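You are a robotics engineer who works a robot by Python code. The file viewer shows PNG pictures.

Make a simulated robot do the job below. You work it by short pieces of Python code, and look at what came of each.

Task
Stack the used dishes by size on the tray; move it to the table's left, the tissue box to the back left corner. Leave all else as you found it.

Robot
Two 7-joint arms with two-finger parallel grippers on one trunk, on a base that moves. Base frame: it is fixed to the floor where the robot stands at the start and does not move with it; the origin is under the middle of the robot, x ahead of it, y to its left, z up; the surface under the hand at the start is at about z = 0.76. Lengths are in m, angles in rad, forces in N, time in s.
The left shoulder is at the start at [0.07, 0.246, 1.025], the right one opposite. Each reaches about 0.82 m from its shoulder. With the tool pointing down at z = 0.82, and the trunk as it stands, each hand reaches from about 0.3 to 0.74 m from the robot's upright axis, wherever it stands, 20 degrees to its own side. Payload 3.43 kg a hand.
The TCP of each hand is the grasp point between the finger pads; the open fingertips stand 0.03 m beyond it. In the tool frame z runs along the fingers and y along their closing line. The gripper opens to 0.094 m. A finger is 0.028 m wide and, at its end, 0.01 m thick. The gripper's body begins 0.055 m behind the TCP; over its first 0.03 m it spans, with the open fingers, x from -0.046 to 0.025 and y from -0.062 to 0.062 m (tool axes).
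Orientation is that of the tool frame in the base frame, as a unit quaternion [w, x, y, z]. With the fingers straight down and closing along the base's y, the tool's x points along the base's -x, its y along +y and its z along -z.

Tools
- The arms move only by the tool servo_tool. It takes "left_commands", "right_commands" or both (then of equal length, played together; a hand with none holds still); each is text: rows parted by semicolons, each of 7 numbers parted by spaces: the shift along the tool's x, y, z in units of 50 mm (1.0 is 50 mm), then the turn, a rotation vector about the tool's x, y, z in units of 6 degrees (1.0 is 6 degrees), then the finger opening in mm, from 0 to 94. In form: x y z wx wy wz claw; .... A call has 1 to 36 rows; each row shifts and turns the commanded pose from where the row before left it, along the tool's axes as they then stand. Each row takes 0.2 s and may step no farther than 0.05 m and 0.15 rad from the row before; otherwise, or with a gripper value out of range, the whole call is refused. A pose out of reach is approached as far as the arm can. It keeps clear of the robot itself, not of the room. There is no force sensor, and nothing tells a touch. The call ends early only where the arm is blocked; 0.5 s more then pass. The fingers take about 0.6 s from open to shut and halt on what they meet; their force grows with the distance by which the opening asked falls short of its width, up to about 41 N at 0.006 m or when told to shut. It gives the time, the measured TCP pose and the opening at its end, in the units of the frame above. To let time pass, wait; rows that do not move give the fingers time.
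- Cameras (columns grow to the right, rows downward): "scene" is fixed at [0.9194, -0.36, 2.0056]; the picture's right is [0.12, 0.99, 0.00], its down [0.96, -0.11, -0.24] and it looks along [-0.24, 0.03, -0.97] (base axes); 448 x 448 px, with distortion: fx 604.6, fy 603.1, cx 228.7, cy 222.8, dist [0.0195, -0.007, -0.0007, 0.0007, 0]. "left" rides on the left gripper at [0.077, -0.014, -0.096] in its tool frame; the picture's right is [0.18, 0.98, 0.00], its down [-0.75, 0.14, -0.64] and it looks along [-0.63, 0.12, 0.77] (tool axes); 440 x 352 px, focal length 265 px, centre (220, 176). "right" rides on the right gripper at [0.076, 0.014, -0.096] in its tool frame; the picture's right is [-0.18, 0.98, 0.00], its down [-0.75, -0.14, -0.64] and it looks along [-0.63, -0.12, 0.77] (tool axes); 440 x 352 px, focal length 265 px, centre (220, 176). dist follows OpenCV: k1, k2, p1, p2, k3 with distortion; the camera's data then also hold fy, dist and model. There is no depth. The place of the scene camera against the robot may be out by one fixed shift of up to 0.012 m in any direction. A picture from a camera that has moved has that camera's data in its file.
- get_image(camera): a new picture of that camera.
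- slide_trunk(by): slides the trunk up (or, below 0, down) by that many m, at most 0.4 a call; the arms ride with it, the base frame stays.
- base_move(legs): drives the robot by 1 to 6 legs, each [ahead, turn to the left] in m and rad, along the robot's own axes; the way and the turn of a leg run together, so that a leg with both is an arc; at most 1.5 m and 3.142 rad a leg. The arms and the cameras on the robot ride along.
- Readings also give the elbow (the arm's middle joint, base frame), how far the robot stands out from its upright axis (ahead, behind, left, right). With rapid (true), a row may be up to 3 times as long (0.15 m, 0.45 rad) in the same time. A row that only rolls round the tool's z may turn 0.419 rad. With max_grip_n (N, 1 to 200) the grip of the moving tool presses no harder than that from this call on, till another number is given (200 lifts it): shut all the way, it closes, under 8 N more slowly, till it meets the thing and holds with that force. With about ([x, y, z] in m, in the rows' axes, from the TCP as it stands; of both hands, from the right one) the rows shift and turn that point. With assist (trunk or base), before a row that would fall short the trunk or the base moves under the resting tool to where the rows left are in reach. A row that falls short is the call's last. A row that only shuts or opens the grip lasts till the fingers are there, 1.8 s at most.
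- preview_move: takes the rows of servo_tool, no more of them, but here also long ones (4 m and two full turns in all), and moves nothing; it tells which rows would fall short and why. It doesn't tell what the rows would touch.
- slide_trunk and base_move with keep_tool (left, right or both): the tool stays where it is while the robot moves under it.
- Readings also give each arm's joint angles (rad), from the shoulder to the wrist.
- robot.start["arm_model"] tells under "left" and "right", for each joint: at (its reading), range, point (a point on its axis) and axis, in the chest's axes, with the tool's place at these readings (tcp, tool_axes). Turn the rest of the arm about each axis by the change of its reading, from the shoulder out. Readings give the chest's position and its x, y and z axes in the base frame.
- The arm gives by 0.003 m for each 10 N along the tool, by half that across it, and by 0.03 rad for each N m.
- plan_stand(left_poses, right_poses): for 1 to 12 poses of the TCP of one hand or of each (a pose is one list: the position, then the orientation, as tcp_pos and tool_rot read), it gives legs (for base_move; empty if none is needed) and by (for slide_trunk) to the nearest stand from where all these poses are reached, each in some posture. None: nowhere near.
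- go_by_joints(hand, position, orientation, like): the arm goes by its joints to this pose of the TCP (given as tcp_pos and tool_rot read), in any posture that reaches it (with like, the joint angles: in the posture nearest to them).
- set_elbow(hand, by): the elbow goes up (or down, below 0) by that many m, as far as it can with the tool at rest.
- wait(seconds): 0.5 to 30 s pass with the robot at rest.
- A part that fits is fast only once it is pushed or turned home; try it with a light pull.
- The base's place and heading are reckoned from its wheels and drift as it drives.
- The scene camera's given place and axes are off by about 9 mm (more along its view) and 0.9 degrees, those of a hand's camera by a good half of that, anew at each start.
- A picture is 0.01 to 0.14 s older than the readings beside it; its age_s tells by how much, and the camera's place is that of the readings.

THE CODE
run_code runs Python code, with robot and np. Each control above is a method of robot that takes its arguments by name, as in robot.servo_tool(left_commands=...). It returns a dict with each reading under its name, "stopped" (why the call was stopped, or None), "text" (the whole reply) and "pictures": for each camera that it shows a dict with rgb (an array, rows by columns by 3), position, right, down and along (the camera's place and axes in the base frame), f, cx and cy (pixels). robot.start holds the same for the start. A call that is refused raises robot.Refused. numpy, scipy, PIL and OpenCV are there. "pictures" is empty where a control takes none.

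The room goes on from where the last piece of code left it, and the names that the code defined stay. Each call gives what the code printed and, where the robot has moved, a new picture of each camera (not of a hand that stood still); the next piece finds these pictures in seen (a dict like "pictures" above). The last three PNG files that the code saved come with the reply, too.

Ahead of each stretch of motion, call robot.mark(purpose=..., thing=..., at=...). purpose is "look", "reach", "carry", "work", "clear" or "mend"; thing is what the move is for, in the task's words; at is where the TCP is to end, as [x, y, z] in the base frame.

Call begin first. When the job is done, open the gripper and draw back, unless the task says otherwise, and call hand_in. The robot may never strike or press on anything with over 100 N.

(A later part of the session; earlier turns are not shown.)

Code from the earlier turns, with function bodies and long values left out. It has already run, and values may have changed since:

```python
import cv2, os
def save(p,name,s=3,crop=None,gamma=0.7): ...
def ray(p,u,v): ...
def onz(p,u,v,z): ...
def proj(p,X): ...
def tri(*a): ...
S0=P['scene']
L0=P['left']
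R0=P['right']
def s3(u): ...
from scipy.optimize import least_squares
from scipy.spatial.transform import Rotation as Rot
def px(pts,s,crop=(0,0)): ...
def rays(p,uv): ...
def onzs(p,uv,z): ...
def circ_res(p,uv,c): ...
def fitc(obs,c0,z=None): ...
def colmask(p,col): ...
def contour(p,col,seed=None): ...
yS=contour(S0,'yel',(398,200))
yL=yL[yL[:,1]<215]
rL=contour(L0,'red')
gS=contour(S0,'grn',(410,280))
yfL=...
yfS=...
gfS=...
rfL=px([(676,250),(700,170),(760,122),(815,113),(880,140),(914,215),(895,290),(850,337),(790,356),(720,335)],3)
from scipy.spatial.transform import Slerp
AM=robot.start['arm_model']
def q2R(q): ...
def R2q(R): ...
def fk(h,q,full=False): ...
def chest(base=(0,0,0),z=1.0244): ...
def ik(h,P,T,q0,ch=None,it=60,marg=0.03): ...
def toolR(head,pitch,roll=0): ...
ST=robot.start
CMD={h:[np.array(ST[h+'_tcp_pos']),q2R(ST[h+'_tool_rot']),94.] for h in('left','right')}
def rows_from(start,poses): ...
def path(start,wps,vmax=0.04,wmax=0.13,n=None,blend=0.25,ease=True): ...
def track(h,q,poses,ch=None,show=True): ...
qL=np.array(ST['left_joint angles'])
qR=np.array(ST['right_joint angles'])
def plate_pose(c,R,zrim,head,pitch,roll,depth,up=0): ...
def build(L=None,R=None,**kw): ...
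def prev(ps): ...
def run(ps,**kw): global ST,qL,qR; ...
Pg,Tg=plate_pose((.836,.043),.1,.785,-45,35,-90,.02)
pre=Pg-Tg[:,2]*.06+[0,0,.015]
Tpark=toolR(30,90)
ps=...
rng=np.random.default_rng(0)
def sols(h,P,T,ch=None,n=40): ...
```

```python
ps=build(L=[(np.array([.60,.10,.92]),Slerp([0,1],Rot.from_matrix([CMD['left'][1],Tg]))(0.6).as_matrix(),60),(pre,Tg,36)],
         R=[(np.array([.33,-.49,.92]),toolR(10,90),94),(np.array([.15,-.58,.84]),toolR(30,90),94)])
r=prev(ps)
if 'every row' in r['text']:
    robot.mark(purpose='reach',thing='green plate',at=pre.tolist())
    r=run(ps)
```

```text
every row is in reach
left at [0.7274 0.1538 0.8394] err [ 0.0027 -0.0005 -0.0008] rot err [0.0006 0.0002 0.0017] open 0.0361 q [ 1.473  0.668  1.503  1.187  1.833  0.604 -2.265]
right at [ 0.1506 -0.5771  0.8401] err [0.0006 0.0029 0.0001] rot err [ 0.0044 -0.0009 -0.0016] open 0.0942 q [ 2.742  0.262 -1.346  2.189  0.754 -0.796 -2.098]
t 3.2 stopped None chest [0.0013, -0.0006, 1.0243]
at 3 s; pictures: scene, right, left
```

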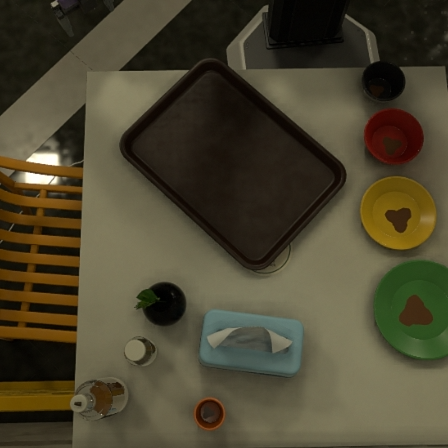

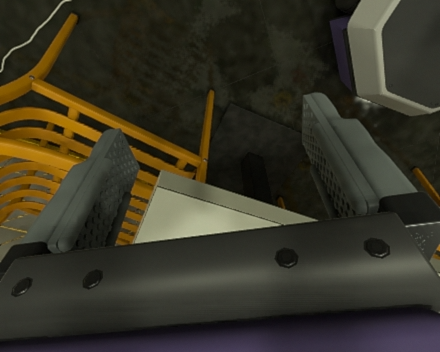

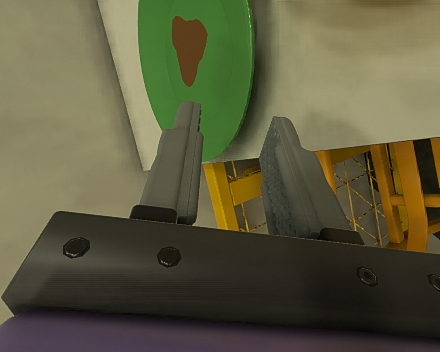

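```python
S1,L1,R1=seen['scene'],seen['left'],seen['right']
save(R1,'r.png',3,gamma=0.45);save(L1,'l.png',3,gamma=0.8);save(S1,'s.png',10,(350,50,440,170),0.5)
```

```text
at 3 s; pictures: r.png, l.png, s.png
```

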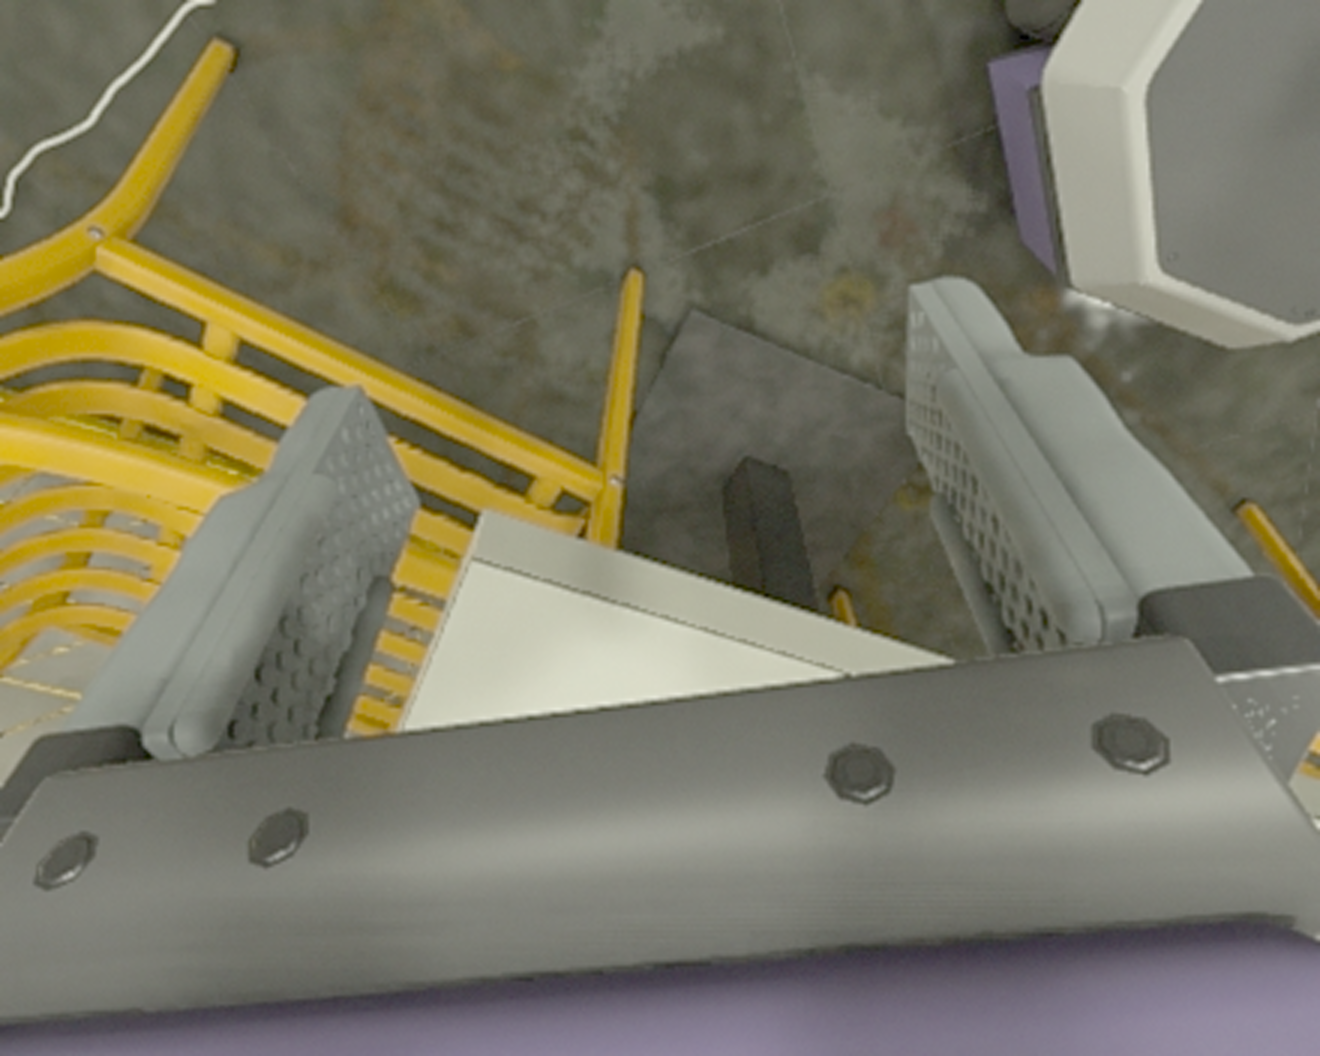

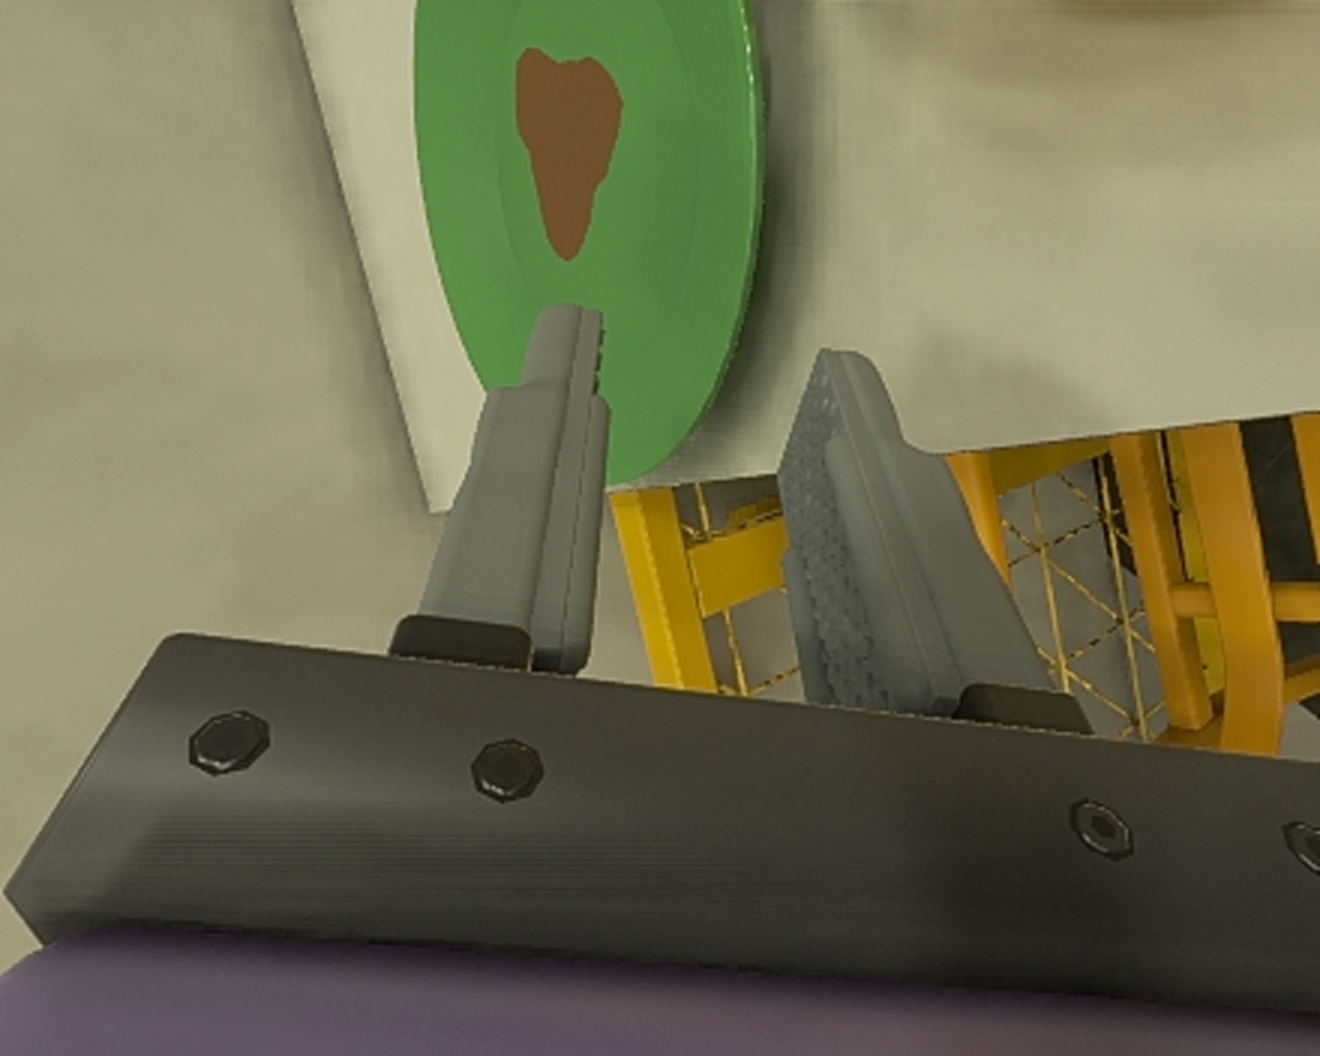

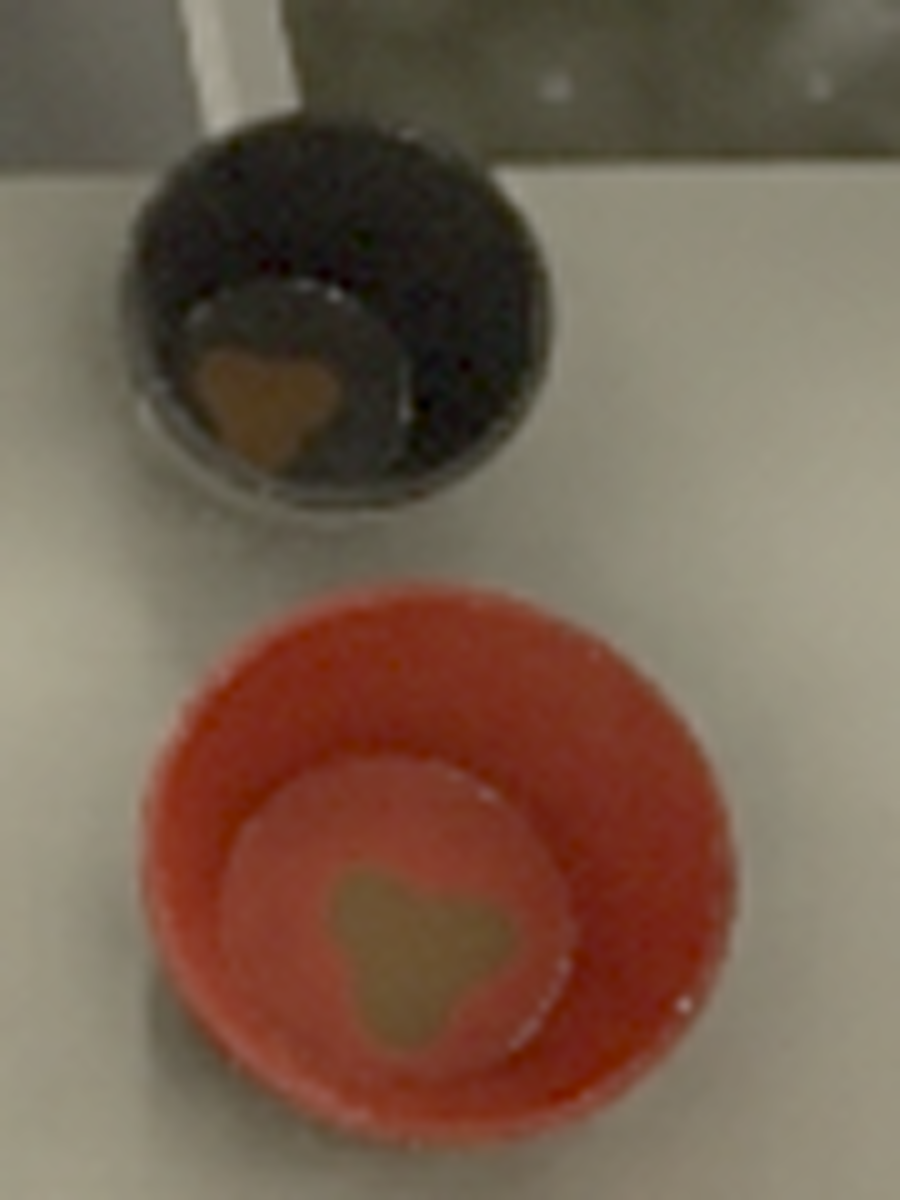

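```python
from scipy.ndimage import map_coordinates, gaussian_filter
def edge_pts(p,a,b,n=14,w=3.0,chan=None):
    "sub-pixel edge points near the segment a-b (pixels)"
    im=p['rgb'].astype(float);a=np.array(a,float);b=np.array(b,float);t=(b-a)/np.linalg.norm(b-a);nn=np.array([-t[1],t[0]]);out=[]
    s=np.arange(-w,w+.01,.1)
    for f in np.linspace(0,1,n):
        c=a+f*(b-a);prof=0
        for dt in(-1,0,1):
            q=c+dt*t+s[:,None]*nn
            prof=prof+np.stack([map_coordinates(im[...,k],[q[:,1],q[:,0]],order=1,mode='nearest') for k in range(3)],1)
        g=np.linalg.norm(np.gradient(gaussian_filter(prof,(5,0)),axis=0),axis=1);out.append(c+s[g.argmax()]*nn)
    return np.array(out)
def e3(p,a,b,**k): return edge_pts(p,px(a,3),px(b,3),**k)
for p,h in((L0,'left'),(R0,'right')): p['tool']=(np.array(robot.start[h+'_tcp_pos']),q2R(robot.start[h+'_tool_rot']));p['cam']=h
def tag(p,h):
    p['cam']=h
    if h!='scene': p['tool']=(np.array(ST[h+'_tcp_pos']),q2R(ST[h+'_tool_rot']))
    return p
tag(S0,'scene');tag(S1,'scene');tag(L1,'left');tag(R1,'right')
CAL={k:np.zeros(6) for k in('scene','left','right')}
def cal(p,C=None):
    c=(C or CAL)[p['cam']];M=np.c_[p['right'],p['down'],p['along']];q=dict(p)
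    q['position']=np.array(p['position'])+M@c[:3];M=M@Rot.from_rotvec(c[3:]).as_matrix()
    q['right'],q['down'],q['along']=M.T;return q
LINES=[ # (picture, points, edge)
 (S1,np.r_[e3(S1,(275,213),(560,211)),e3(S1,(730,209),(1070,205)),e3(S1,(1230,203),(1320,202),n=5)],'F'),
 (S1,np.r_[e3(S1,(260,230),(251,460)),e3(S1,(230,1040),(226,1130),n=6)],'R'),
 (L0,e3(L0,(1310,155),(1100,435)),'L'),
 (L1,np.r_[e3(L1,(620,488),(770,473),n=6),e3(L1,(960,453),(1310,412))],'L'),
 (L1,e3(L1,(295,10),(427,500)),'B'),
 (R1,e3(R1,(480,559),(830,670),w=2),'F'),
 (R1,e3(R1,(466,565),(402,722),w=2),'R'),
]
gL1=contour(L1,'grn');gL1=gL1[(gL1[:,1]<98)|(gL1[:,0]>208)|((gL1[:,0]<160)&(gL1[:,1]<125))]
rS1=contour(S1,'red')
bS=px([(122,300),(150,200),(230,130),(320,110),(410,130),(500,190),(545,270),(550,340),(510,440),(430,500),(340,520),(250,505),(160,440)],10,(350,50))
bfS=px([(192,313),(240,287),(300,282),(336,296),(385,335),(408,400),(398,450)],10,(350,50))
rfS=px([(220,910),(250,820),(320,768),(400,755),(484,794),(555,860),(575,930),(560,975),(520,1040)],10,(350,50))
gfL1=px([(520,5),(500,90),(497,170),(510,250),(535,305),(650,325),(685,250),(698,150),(690,70),(670,5)],3)
CIRC={'yel':[(S0,yS),(L0,yL)],'yelf':[(S0,yfS),(L0,yfL)],'red':[(S1,rS1),(L0,rL)],'redf':[(S1,rfS),(L0,rfL)],'grn':[(S0,gS),(L1,gL1)],'grnf':[(S0,gfS),(L1,gfL1)]}
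C0={'yel':[.634,.033,.784,.078],'yelf':[.634,.033,.77,.049],'red':[.475,.044,.81,.06],'redf':[.475,.044,.775,.037],'grn':[.836,.043,.79,.1],'grnf':[.836,.043,.77,.061]}
TIPS=[(L0,px((424,283),3),(1,-1,.0938)),(L0,px((985,377),3),(1,1,.0938)),(L0,px((920,497),3),(-1,1,.0938)),
      (L1,px((602,311),3),(1,-1,.0361)),(L1,px((826,349),3),(1,1,.0361)),(L1,px((779,470),3),(-1,1,.0361)),
      (R0,px((359,385),3),(1,-1,.0942)),(R0,px((419,503),3),(-1,-1,.0942)),(R0,px((910,286),3),(1,1,.0942)),(R0,px((907,425),3),(-1,1,.0942))]
PTS=[]  # lists of (picture, pixel) of one and the same point
TAB=np.array([.2175,-.6007,-.096,.81,.81,.76])
def bundle(show=True):
    global TAB,CAL,C0
    names=list(CIRC)
    x0=np.r_[CAL['scene'],CAL['left'],CAL['right'],TAB,[.013,0,.03],np.concatenate([C0[n] for n in names])]
    def f(x,parts=False):
        C=dict(scene=x[:6],left=x[6:12],right=x[12:18]);T=x[18:24];ft=x[24:27];res={}
        res['prior']=np.r_[x[:3]/.01,x[3:6]/.01,x[6:9]/.003,x[9:12]/.006,x[12:15]/.003,x[15:18]/.006,(T[5]-.76)/.01,(ft-[.013,0,.03])/[.002,.001,.001]]
        eu=np.array([np.cos(T[2]),np.sin(T[2])]);ev=np.array([-eu[1],eu[0]])
        for i,(p,uv,e) in enumerate(LINES):
            p=cal(p,C);X=onzs(p,uv,T[5]);d=X[:,:2]-T[:2]
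            r={'F':d@eu,'B':d@eu-T[3],'R':d@ev,'L':d@ev-T[4]}[e]
            res['line%d'%i]=r/np.linalg.norm(X-p['position'],axis=1)*p['f']*np.sqrt(5/len(r))
        cs={n:x[27+4*i:31+4*i] for i,n in enumerate(names)}
        for n in names:
            for j,(p,uv) in enumerate(CIRC[n]): res[n+str(j)]=circ_res(cal(p,C),uv,cs[n])*np.sqrt(8/len(uv))
            if n+'f' in cs: res[n+'c']=(cs[n][:2]-cs[n+'f'][:2])/.0005
        res['tips']=np.concatenate([(proj(cal(p,C),p['tool'][0]+p['tool'][1]@[s[0]*ft[0],s[1]*(s[2]/2+ft[1]),ft[2]])[0]-uv)/1.5 for p,uv,s in TIPS])
        for i,ob in enumerate(PTS):
            X,_=tri(*[(cal(p,C),*uv) for p,uv in ob]);res['pt%d'%i]=np.concatenate([proj(cal(p,C),X)[0]-uv for p,uv in ob])
        return res if parts else np.concatenate(list(res.values()))
    r=least_squares(f,x0,loss='soft_l1',x_scale=.01);x=r.x
    CAL=dict(scene=x[:6],left=x[6:12],right=x[12:18]);TAB=x[18:24];C0.update({n:x[27+4*i:31+4*i] for i,n in enumerate(names)})
    if show:
        sd=np.sqrt(np.diag(np.linalg.inv(r.jac.T@r.jac)))
        print(CAL,'\ntable',TAB,sd[18:24],'tip',x[24:27])
        for i,n in enumerate(names):print(n,C0[n],sd[27+4*i:31+4*i])
        print({k:round(float(np.sqrt(np.mean(v**2))),2) for k,v in f(x,True).items()})
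bundle()
R1c=cal(R1)
for n,(u,v,z) in dict(foot1=(693,309,.01),foot2=(905,397,.01),foot3=(915,470,.01),post=(750,458,.01),chairR=(634,270,0),chairL=(1243,505,0),chairL2=(840,592,0),b1=(1045,80,.2),b2=(1070,285,.2),b3=(1232,347,.2),b4=(1145,92,.27),b5=(1160,270,.27),b6=(1295,325,.27)).items(): print(n,onz(R1c,s3(u),s3(v),z))
```

```text
{'scene': array([ 0.0021,  0.0039,  0.0074, -0.0078,  0.0005, -0.0082]), 'left': array([-0.0067,  0.0016,  0.0026, -0.0028,  0.0018,  0.0039]), 'right': array([ 0.0021,  0.0007,  0.0005, -0.0008,  0.0032,  0.002 ])} 
table [ 0.2428 -0.6006 -0.089   0.794   0.7998  0.7625] [0.002  0.001  0.0029 0.0082 0.002  0.0021] tip [0.0139 0.0015 0.03  ]
yel [0.6431 0.029  0.7794 0.0792] [0.0022 0.001  0.0032 0.0006]
yelf [0.643  0.0291 0.7659 0.0502] [0.0022 0.001  0.0031 0.0005]
red [0.4824 0.0411 0.8021 0.0616] [0.0018 0.001  0.0033 0.0006]
redf [0.4824 0.0411 0.7687 0.0374] [0.0019 0.0011 0.0038 0.0005]
grn [0.8451 0.0445 0.7795 0.1004] [0.0025 0.0014 0.002  0.0007]
grnf [0.8451 0.0443 0.7651 0.0601] [0.0025 0.0014 0.002  0.0006]
{'prior': 0.75, 'line0': 0.14, 'line1': 0.12, 'line2': 0.04, 'line3': 0.27, 'line4': 0.19, 'line5': 0.13, 'line6': 0.63, 'yel0': 0.15, 'yel1': 0.14, 'yelc': 0.15, 'yelf0': 0.38, 'yelf1': 0.36, 'red0': 0.1, 'red1': 0.08, 'redc': 0.1, 'redf0': 0.33, 'redf1': 0.4, 'grn0': 0.1, 'grn1': 0.19, 'grnc': 0.28, 'grnf0': 0.33, 'grnf1': 1.48, 'tips': 1.5}
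foot1 [ 0.4627 -0.4179  0.01  ]
foot2 [ 0.4857 -0.1059  0.01  ]
foot3 [ 0.5864 -0.03    0.01  ]
post [ 0.645  -0.2619  0.01  ]
chairR [ 0.4437 -0.5008  0.    ]
chairL [0.486 0.478 0.   ]
chairL2 [ 0.8494 -0.0104  0.    ]
b1 [ 0.1019 -0.2539  0.2   ]
b2 [ 0.2408 -0.1216  0.2   ]
b3 [0.2408 0.0767 0.2   ]
b4 [ 0.0814 -0.2111  0.27  ]
b5 [ 0.1884 -0.1026  0.27  ]
b6 [0.1892 0.0493 0.27  ]
at 3 s; pictures: none, as the robot has not moved
```

```python
save(S1,'s.png',5,(110,50,360,290),0.5);save(L1,'l.png',8,(130,0,280,170),0.8);save(L0,'l0.png',7,(0,0,170,170),0.6)
```

```text
at 3 s; pictures: s.png, l.png, l0.png
```

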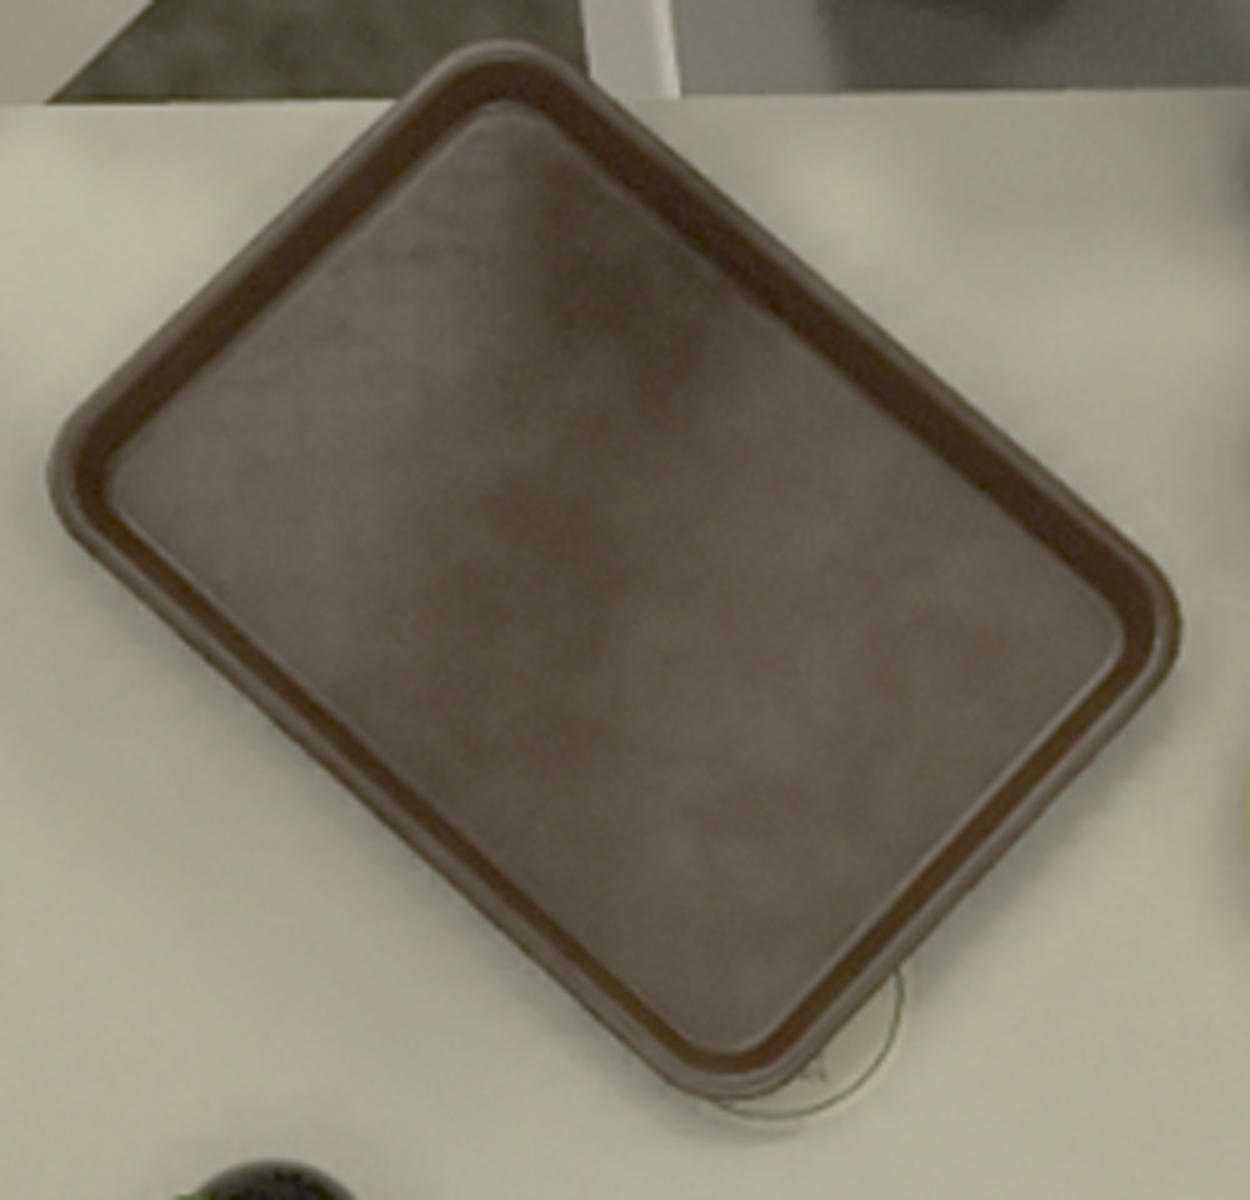

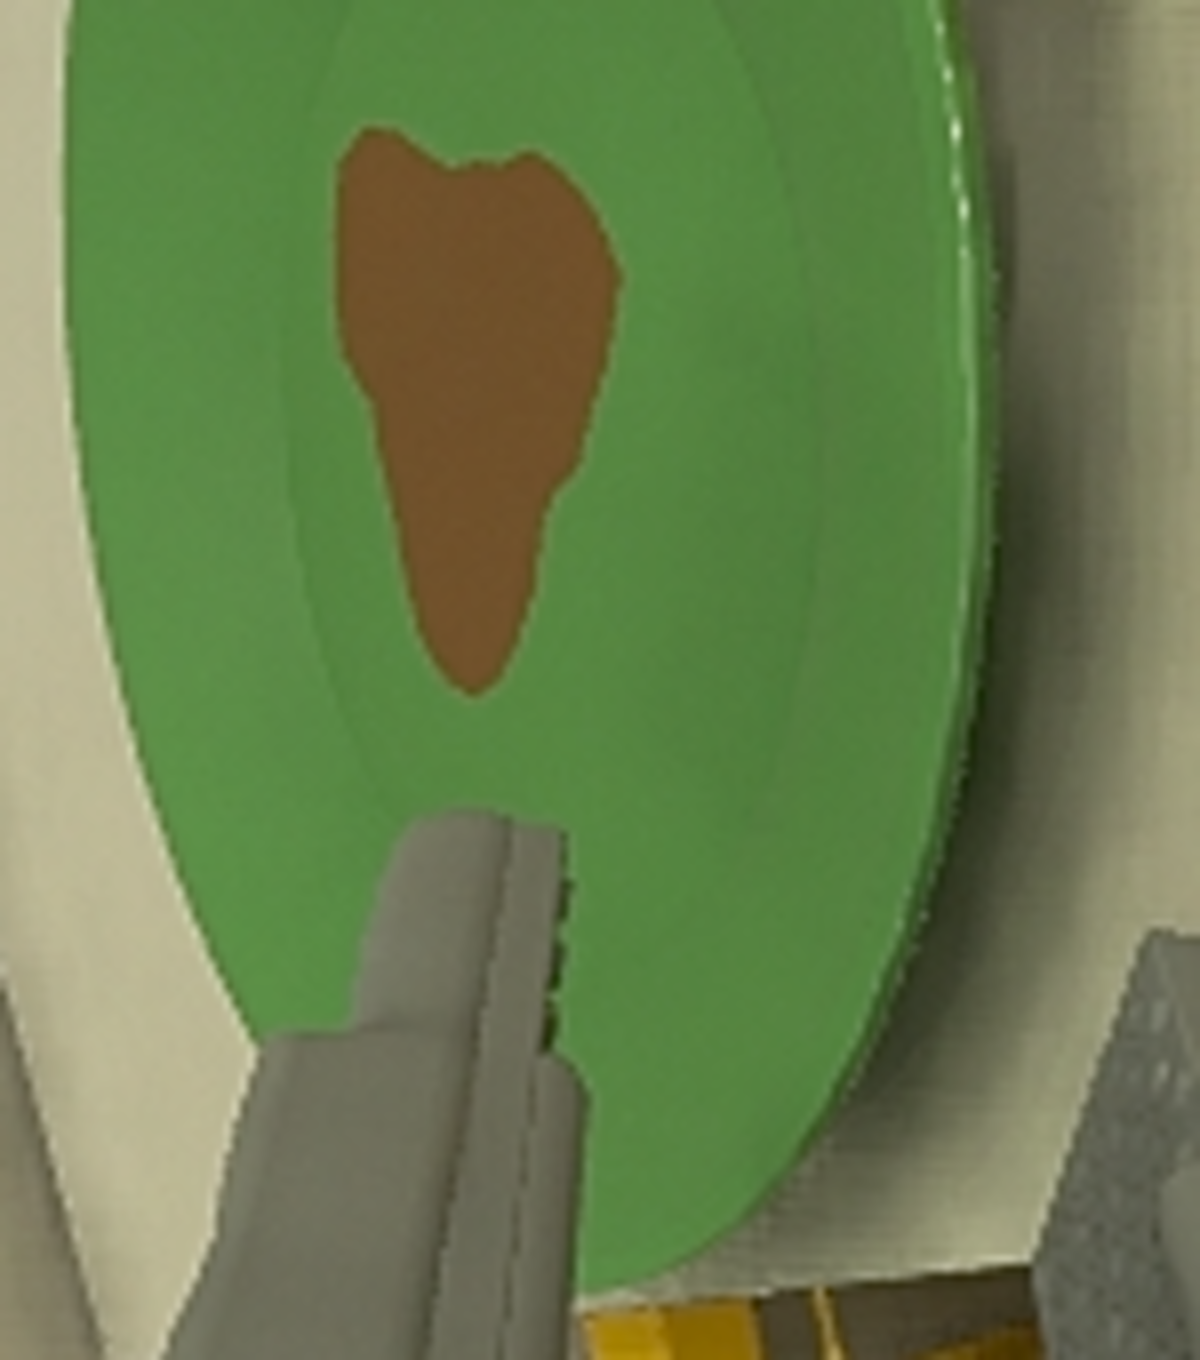

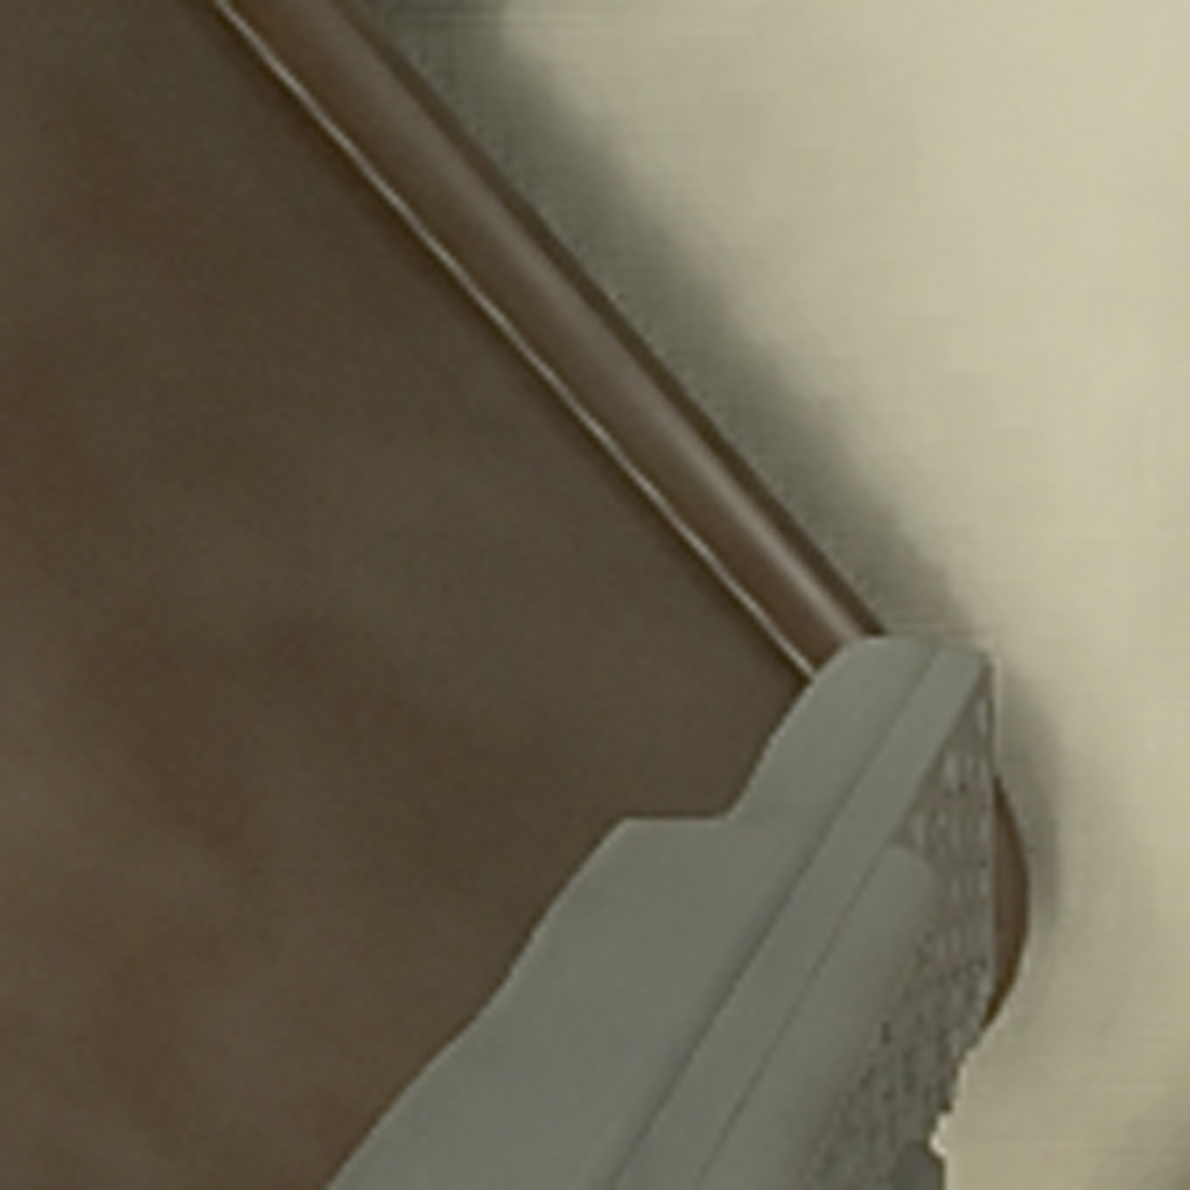

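```python
cr=(130,0)
gfL1=px([(345,10),(300,160),(282,330),(292,520),(330,700),(385,815),(760,815),(800,650),(822,450),(812,260),(775,110),(720,10)],8,cr)
gtop=np.r_[gL1[gL1[:,0]<170],px([(937,20),(955,130),(968,270),(972,420),(964,620),(945,770)],8,cr)]
glow=gL1[(gL1[:,0]>225)]
CIRC['grn']=[(S0,gS),(L1,gtop)];CIRC['grnf']=[(S0,gfS),(L1,gfL1)]
bundle()
L1c=cal(L1)
for z in(.776,.778,.78):
    X=onzs(L1c,glow,z);print(z,np.hypot(*(X[:,:2]-C0['grn'][:2]).T)[::6])
def dark_contour(p,thr,seed):
    g=cv2.cvtColor(p['rgb'],cv2.COLOR_RGB2GRAY).astype(np.float32)
    m=cv2.resize(cv2.GaussianBlur(g,(0,0),.5),None,fx=4,fy=4,interpolation=cv2.INTER_CUBIC)<thr
    cs,_=cv2.findContours(m.astype(np.uint8),cv2.RETR_EXTERNAL,cv2.CHAIN_APPROX_NONE)
    c=max(cs,key=lambda c:cv2.pointPolygonTest(c,(seed[0]*4.,seed[1]*4.),True));return px(c[::8,0],4)
c5=(110,50)
def e5(p,a,b,**k): return edge_pts(p,px(a,5,c5),px(b,5,c5),**k)
tS=np.r_[e5(S1,(80,410),(380,118),w=2),e5(S1,(620,108),(1140,555),w=2),e5(S1,(1165,685),(810,1060),w=2),e5(S1,(660,1070),(80,540),w=2),px([(47,480),(505,38),(1183,628),(735,1101)],5,c5)]
tR=np.r_[e3(R0,(350,5),(170,410)),e3(R0,(1035,5),(1310,345)),e3(R0,(395,628),(560,703)),px([(154,455),(165,500)],3)]
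tL=np.r_[edge_pts(L0,px((350,10),7),px((875,620),7)),px([(1029,900),(1010,810),(1000,1000)],7)]
def rr_res(p,uv,t):
    # t: cx,cy,z,yaw,a,b,r,tilt
    o,d=rays(p,uv);ea=np.array([np.cos(t[3]),np.sin(t[3]),0]);eb=np.array([-ea[1],ea[0],0]);n=np.array([0,0,1.])-t[7]*ea-t[8]*eb
    X=o+d*((np.array(t[:3])-o)@n/(d@n))[:,None];D=X-t[:3]
    q=np.c_[abs(D@ea)-t[4]+t[6],abs(D@eb)-t[5]+t[6]]
    s=np.linalg.norm(np.maximum(q,0),axis=1)+np.minimum(q.max(1),0)-t[6]
    return s/np.linalg.norm(X-o,axis=1)*p['f']
def fit_rr(obs,t0,pri=.02):
    r=least_squares(lambda t:np.r_[np.concatenate([rr_res(cal(p),uv,t) for p,uv in obs]),t[7:9]/pri],t0,loss='soft_l1',x_scale=.01);return r.x,np.sqrt(np.mean(r.fun**2))
TR,e=fit_rr([(S1,tS),(R0,tR),(L0,tL)],[.48,-.3,.785,.7,.21,.15,.03,0,0]);print(TR,np.degrees(TR[3]),e)
fS=px([(130,445),(300,280),(450,128),(560,128),(800,335),(1090,590),(1105,672),(930,860),(775,1025),(680,1030),(400,770),(125,512),(107,485),(505,105),(1123,635),(725,1053)],5,c5)
fR=px([(440,40),(330,280),(245,430),(895,25),(1100,240),(1290,440),(410,565),(650,688)],3)
print(fit_rr([(S1,fS),(R0,fR)],[.48,-.3,.768,.7,.18,.125,.02,0,0]))
S1c=cal(S1)
for z in(.80,.81,.82): print('black',fitc([(S1c,bS)],[.34,.03,.81,.04],z))
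print('black floor',fitc([(S1c,bfS)],[.34,.03,.81,.04],.768))
```

```text
{'scene': array([ 0.0009,  0.0053,  0.0066, -0.008 ,  0.0013, -0.0083]), 'left': array([-0.006 ,  0.0015,  0.0023, -0.0037, -0.0022,  0.0038]), 'right': array([ 0.0022,  0.0007,  0.0003, -0.0008,  0.0022,  0.0024])} 
table [ 0.2438 -0.6009 -0.0894  0.8005  0.8003  0.7616] [0.002  0.001  0.0029 0.0084 0.0019 0.0021] tip [0.0139 0.0016 0.03  ]
yel [0.6445 0.0287 0.7783 0.0795] [0.0022 0.001  0.0031 0.0006]
yelf [0.6444 0.0288 0.7649 0.0505] [0.0022 0.001  0.0031 0.0005]
red [0.4832 0.0414 0.8003 0.0621] [0.0018 0.001  0.0033 0.0006]
redf [0.4833 0.0413 0.7665 0.0377] [0.0019 0.001  0.0038 0.0005]
grn [0.8472 0.0442 0.7799 0.0998] [0.0025 0.0015 0.0019 0.0008]
grnf [0.8471 0.0442 0.7647 0.0609] [0.0025 0.0015 0.002  0.0006]
{'prior': 0.72, 'line0': 0.12, 'line1': 0.08, 'line2': 0.04, 'line3': 0.27, 'line4': 0.18, 'line5': 0.13, 'line6': 0.62, 'yel0': 0.12, 'yel1': 0.13, 'yelc': 0.14, 'yelf0': 0.38, 'yelf1': 0.32, 'red0': 0.1, 'red1': 0.08, 'redc': 0.11, 'redf0': 0.32, 'redf1': 0.4, 'grn0': 0.06, 'grn1': 0.12, 'grnc': 0.18, 'grnf0': 0.25, 'grnf1': 0.54, 'tips': 1.49}
0.776 [0.0989 0.0985 0.0987 0.0989 0.0991 0.0994 0.1013 0.0999 0.0994 0.0999
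 0.0988 0.0986 0.0986 0.099  0.0987 0.0986 0.098 ]
0.778 [0.0998 0.0998 0.1002 0.1006 0.1009 0.1013 0.1033 0.1019 0.1014 0.102
 0.101  0.1007 0.1008 0.1011 0.1007 0.1007 0.1   ]
0.78 [0.1008 0.1011 0.1017 0.1023 0.1028 0.1033 0.1052 0.104  0.1035 0.1041
 0.1031 0.1028 0.1029 0.1032 0.1028 0.1027 0.102 ]
[ 0.4922 -0.3014  0.7811  0.7134  0.2101  0.153   0.042  -0.014   0.0113] 40.87735511536763 0.49418427610829363
(array([ 0.4919, -0.3012,  0.7675,  0.7155,  0.1882,  0.1304,  0.022 ,
       -0.0006,  0.0084]), np.float64(0.8849636377880497))
black (array([0.3563, 0.0407, 0.8   , 0.0476]), np.float64(0.4022686135793753))
black (array([0.361 , 0.0373, 0.81  , 0.0472]), np.float64(0.4022686140425925))
black (array([0.3658, 0.034 , 0.82  , 0.0468]), np.float64(0.4022686193055631))
black floor (array([0.3594, 0.0372, 0.768 , 0.0277]), np.float64(0.07405763834759305))
at 3 s; pictures: none, as the robot has not moved
```

```python
def under_pose(c,r,z,head,pitch,w,roll=-90):
    "pose whose lower finger's outer tip corner is at radius r from c, height z"
    T=toolR(head,pitch,roll);a=np.radians(head);u=np.array([np.cos(a),np.sin(a),0]);n=T[:,1]*np.sign(T[2,1])
    return np.array([c[0],c[1],z])-u*r+n*(w/2+.0105)-T[:,2]*.03,T
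gc=C0['grn'][:2].copy()
Pa,Ta=under_pose(gc,.118,.7655,-45,28,.019);Pb,Tb=under_pose(gc,.105,.7625,-45,28,.019);Pc,Tc=under_pose(gc,.091,.7622,-45,28,.019)
print(Pa,Pb,Pc)
ps=build(L=[(Pa,Ta,19,.6),(Pb,Tb,19,.3),(Pc,Tc,19,.2)]);track('left',qL,ps['left']);r=prev(ps)
T2=under_pose(TR[:2],.091,.767,-110,28,.019)
track('left',track('left',qL,ps['left']),path([Pc,Tc,0],[(Pc+[0,0,.07],Tc,0),(T2[0]+[0,0,.07],T2[1],0),(T2[0],T2[1],0)]))
```

```text
[0.7517 0.1397 0.7972] [0.7609 0.1305 0.7942] [0.7708 0.1206 0.7939]
left err 0.0001 q [ 1.2672  0.4066  1.73    0.7886  2.019   0.577  -2.6728] elbow [0.3362 0.3339 0.9461]
every row is in reach
left err 0.0001 q [ 1.2672  0.4066  1.73    0.7886  2.019   0.577  -2.6728] elbow [0.3362 0.3339 0.9461]
left err 0.0679 q [ 1.1632  0.0633  1.8133  1.0036  1.7132  1.105  -2.972 ] elbow [0.3397 0.2359 0.9158]
at 3 s; pictures: scene
```

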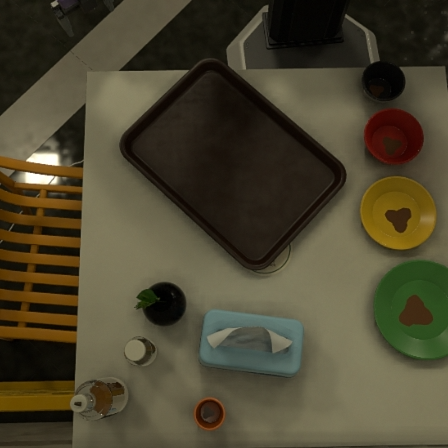

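```python
for head in(-110,-100,-90,-70,-50):
    P2,T2=under_pose(TR[:2],.091,.767,head,28,.019)
    print('head',head)
    pa=ps['left']+path([Pc,Tc,0],[(Pc+[0,0,.07],Tc,0),(P2+[0,0,.07],T2,0),(P2,T2,0)])
    track('left',qL,pa);prev({'left':pa})
    if head in(-110,-100):
        for q in sols('left',P2,T2,n=20): print('   ',q,fk('left',q,True)[2][3])
```

```text
head -110
left err 0.0679 q [ 1.1632  0.0633  1.8133  1.0036  1.7132  1.105  -2.972 ] elbow [0.3397 0.2359 0.9158]
left hand would fall short: row 19, 20, 21, 22, 23 (row 19: joint 7 at its end (1 is at the shoulder); short by 0.031 m and 0.087 rad; another posture of the arm reaches the last pose; with assist the robot looks for a place from which the rows are in reach)
    [ 1.2595 -0.1279  1.6994  0.6908 -0.4501 -1.2881  0.4667] [ 0.3409  0.1802 -0.083 ]
    [ 1.699  -0.3714  0.4162  0.6926 -2.6766  1.2917  2.4099] [0.3366 0.13   0.0072]
    [ 0.9674 -0.3031  2.5356  0.6908 -1.2597 -1.6414  0.688 ] [ 0.3072  0.1438 -0.1337]
    [ 1.6802 -0.3355  0.5129  0.6932 -2.7846  1.2616  2.4484] [0.3397 0.1372 0.0038]
    [ 1.008  -0.255   2.387   0.6907 -1.1268 -1.5717  0.665 ] [ 0.3141  0.1536 -0.1284]
    [ 1.698  -0.3714  0.4169  0.6909  1.1844 -1.2921 -0.0096] [0.3366 0.13   0.0069]
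    [ 1.277  -0.1253  1.6564  0.6922 -0.4034 -1.2741  0.4502] [ 0.3421  0.1808 -0.0795]
    [ 1.6989 -0.3714  0.4164  0.6923 -2.6769  1.2918  2.41  ] [0.3366 0.13   0.0071]
    [ 1.417  -0.1373  1.3143  0.692   2.4814  1.1974  2.7889] [ 0.3483  0.1782 -0.0506]
head -100
left err 0.0002 q [ 1.1806  0.0751  1.7375  1.1107  1.8479  0.9557 -2.972 ] elbow [0.3409 0.2389 0.9185]
every row is in reach
    [ 1.9329 -0.3714  0.3729  1.11   -2.2245  1.0332  2.279 ] [0.3283 0.1311 0.0685]
    [ 1.3996  0.0736  1.3973  1.1091 -0.3484 -0.7944  0.4335] [ 0.3557  0.2385 -0.0544]
    [ 1.9174 -0.3371  0.4225  1.11    1.3907 -0.9973 -0.3027] [0.3323 0.139  0.0662]
    [ 1.1806  0.0751  1.7375  1.1107  1.8479  0.9557 -2.972 ] [ 0.3409  0.2389 -0.1059]
    [ 1.8204 -0.1823  0.665   1.1094  0.9718 -0.846  -0.2156] [0.3484 0.1758 0.047 ]
    [1.5467 0.03   1.1632 1.1098 2.7958 0.7391 2.972 ] [ 0.3598  0.2278 -0.0186]
    [ 0.9272 -0.0255  2.1502  1.1091 -1.1775 -1.2315  0.8468] [ 0.3107  0.2141 -0.1602]
    [ 0.9447 -0.0143  2.1198  1.1093 -1.1519 -1.2093  0.838 ] [ 0.3133  0.2169 -0.1567]
    [ 0.9783  0.005   2.0631  1.1094 -1.1028 -1.1684  0.82  ] [ 0.3181  0.2216 -0.15  ]
    [ 1.179   0.074   1.7404  1.1091 -0.7886 -0.9583  0.6769] [ 0.3407  0.2386 -0.1063]
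    [ 1.9276 -0.3595  0.3901  1.1098 -2.2444  1.0208  2.2885] [0.3297 0.1339 0.0677]
    [1.5554 0.0265 1.1491 1.1104 2.8217 0.7373 2.9589] [ 0.3599  0.2269 -0.0164]
    [1.5568 0.0262 1.1471 1.1111 2.8257 0.7366 2.9571] [ 0.3599  0.2269 -0.0161]
head -90
left err 0.0001 q [ 1.2838  0.1928  1.538   1.3758  1.8951  0.5696 -2.5627] elbow [0.3477 0.2727 0.9416]
every row is in reach
head -70
left err 0.0001 q [ 1.3675  0.2243  1.3845  1.6997  0.502   0.4632 -0.8661] elbow [0.3517 0.2823 0.9609]
every row is in reach
head -50
left err 0.0001 q [ 1.3676  0.0633  1.3359  1.7901 -0.0617  1.0453 -0.4311] elbow [0.3533 0.2358 0.9591]
every row is in reach
at 3 s; pictures: scene
```

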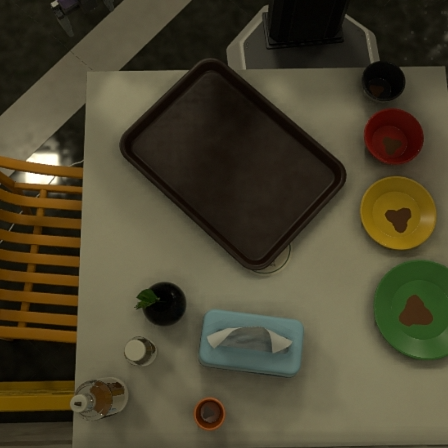

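```python
robot.mark(purpose='reach',thing='green plate',at=Pc.tolist())
r=run(ps)
L2=tag(robot.get_image(camera='left')['pictures']['left'],'left');save(L2,'l.png',3,gamma=.8)
```

```text
left at [0.7704 0.12   0.7939] err [-0.0004 -0.0006 -0.    ] rot err [ 0.0016  0.0027 -0.0015] open 0.0197 q [ 1.264  0.403  1.74   0.782  2.011  0.586 -2.677]
t 5.1 stopped None chest [0.0012, -0.0005, 1.0243]
at 5 s; pictures: scene, left, l.png
```

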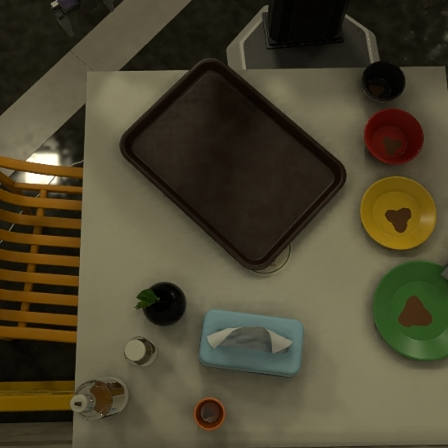

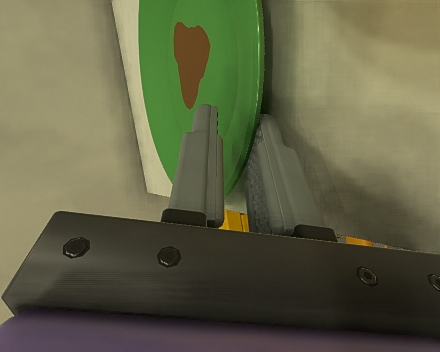

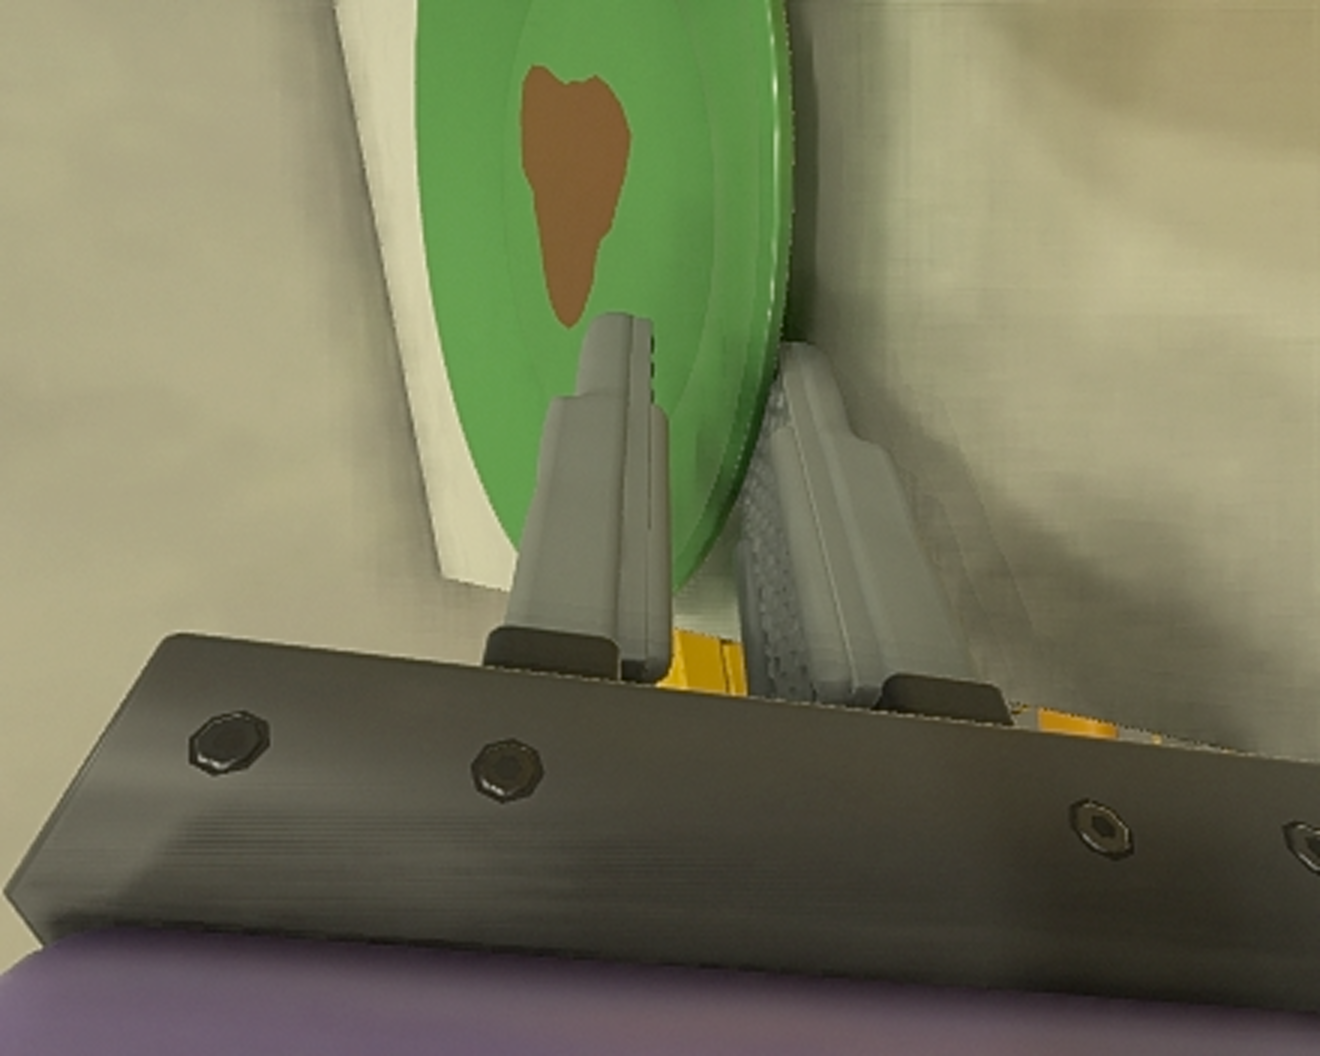

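```python
S2=tag(seen['scene'],'scene')
def circ3_res(p,uv,c,n,R):
    o,d=rays(p,uv);n=n/np.linalg.norm(n);a=np.cross(n,[.3,.9,.1]);a/=np.linalg.norm(a);b=np.cross(n,a)
    th=np.linspace(0,2*np.pi,721)[:-1];X=c+R*(np.cos(th)[:,None]*a+np.sin(th)[:,None]*b)
    X=X[(X-o)@p['along']>.02];U=proj(p,X);D=np.linalg.norm(uv[:,None]-U[None],axis=2);i=D.argmin(1)
    t=U[(i+1)%len(U)]-U[i-1];t/=np.linalg.norm(t,axis=1)[:,None];e=uv-U[i]
    return e[:,0]*t[:,1]-e[:,1]*t[:,0]
def fit3(obs,c0,n0=(0,0,1),pri=0.3):
    # obs: picture, points, radius, offset along the normal
    n0=np.array(n0,float)
    def f(x):
        n=Rot.from_rotvec([x[3],x[4],0]).apply(n0)
        return np.r_[np.concatenate([circ3_res(cal(p),uv,x[:3]+n*dz,n,R) for p,uv,R,dz in obs]),x[3:]/pri]
    r=least_squares(f,np.r_[c0,0,0],loss='soft_l1',x_scale=.01,diff_step=None);x=r.x
    return x[:3],Rot.from_rotvec([x[3],x[4],0]).apply(n0),np.sqrt(np.mean(r.fun**2))
g2=contour(L2,'grn');gS2=contour(S2,'grn',(410,280));gS2=gS2[(gS2[:,0]<436)|(gS2[:,1]>300)]
print(fitc([(cal(S2),gS2)],[.84,.04,.78,.1],.78),fitc([(cal(S1),gS)],[.84,.04,.78,.1],.78))
c,n,e=fit3([(S2,gS2,.1,0),(L2,g2[(g2[:,0]<170)&(g2[:,1]<180)],.1,0),(L2,g2[(g2[:,0]>228)],.0995,-.003)],[.847,.044,.78]);print(c,n,e)
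def edge_in_tool(c,n,R,tool):
    P,T=tool;d=P-c;d-=n*(d@n);E=c+R*d/np.linalg.norm(d);return T.T@(E-P)
print('rim top edge in tool',edge_in_tool(c,n,.1,L2['tool']))
```

```text
(array([0.8491, 0.042 , 0.78  , 0.0998]), np.float64(0.18101979862347548)) (array([0.8475, 0.0439, 0.78  , 0.0998]), np.float64(0.18507352520979087))
[0.8491 0.0424 0.7794] [-0.0033  0.0006  1.    ] 0.8085596018817266
rim top edge in tool [-0.0001  0.0081  0.0163]
at 5 s; pictures: none, as the robot has not moved
```

```python
def grip(h,g,**kw):
    hs=[h] if isinstance(h,str) else h
    return run({k:[(CMD[k][0],CMD[k][1],g)] for k in hs},**kw)
def pic(h): return tag(robot.get_image(camera=h)['pictures'][h],h)
grip('left',0)
Pl=Pc+[-.004,-.002,.055];Tl=toolR(-47,21,-90)
robot.mark(purpose='carry',thing='green plate',at=[float(TR[0])+.02,float(TR[1])+.105,.80])
ps=build(L=[(Pl,Tl,0,.4)]);r=run(ps)
L3=pic('left');S3=pic('scene');save(L3,'l.png',3,gamma=.8)
```

```text
left at [0.7711 0.1208 0.7941] err [0.0003 0.0002 0.0002] rot err [-0.0021  0.     -0.0032] open 0.004 q [ 1.264  0.405  1.742  0.785  2.011  0.583 -2.677]
t 5.7 stopped None chest [0.0012, -0.0006, 1.0244]
left at [0.7691 0.117  0.848 ] err [ 0.0023 -0.0016 -0.0009] rot err [ 0.003   0.0052 -0.0001] open 0.004 q [ 1.267  0.469  1.831  0.901  2.042  0.579 -2.714]
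t 7.3 stopped None chest [0.0017, -0.0007, 1.0244]
at 7 s; pictures: scene, left, l.png
```

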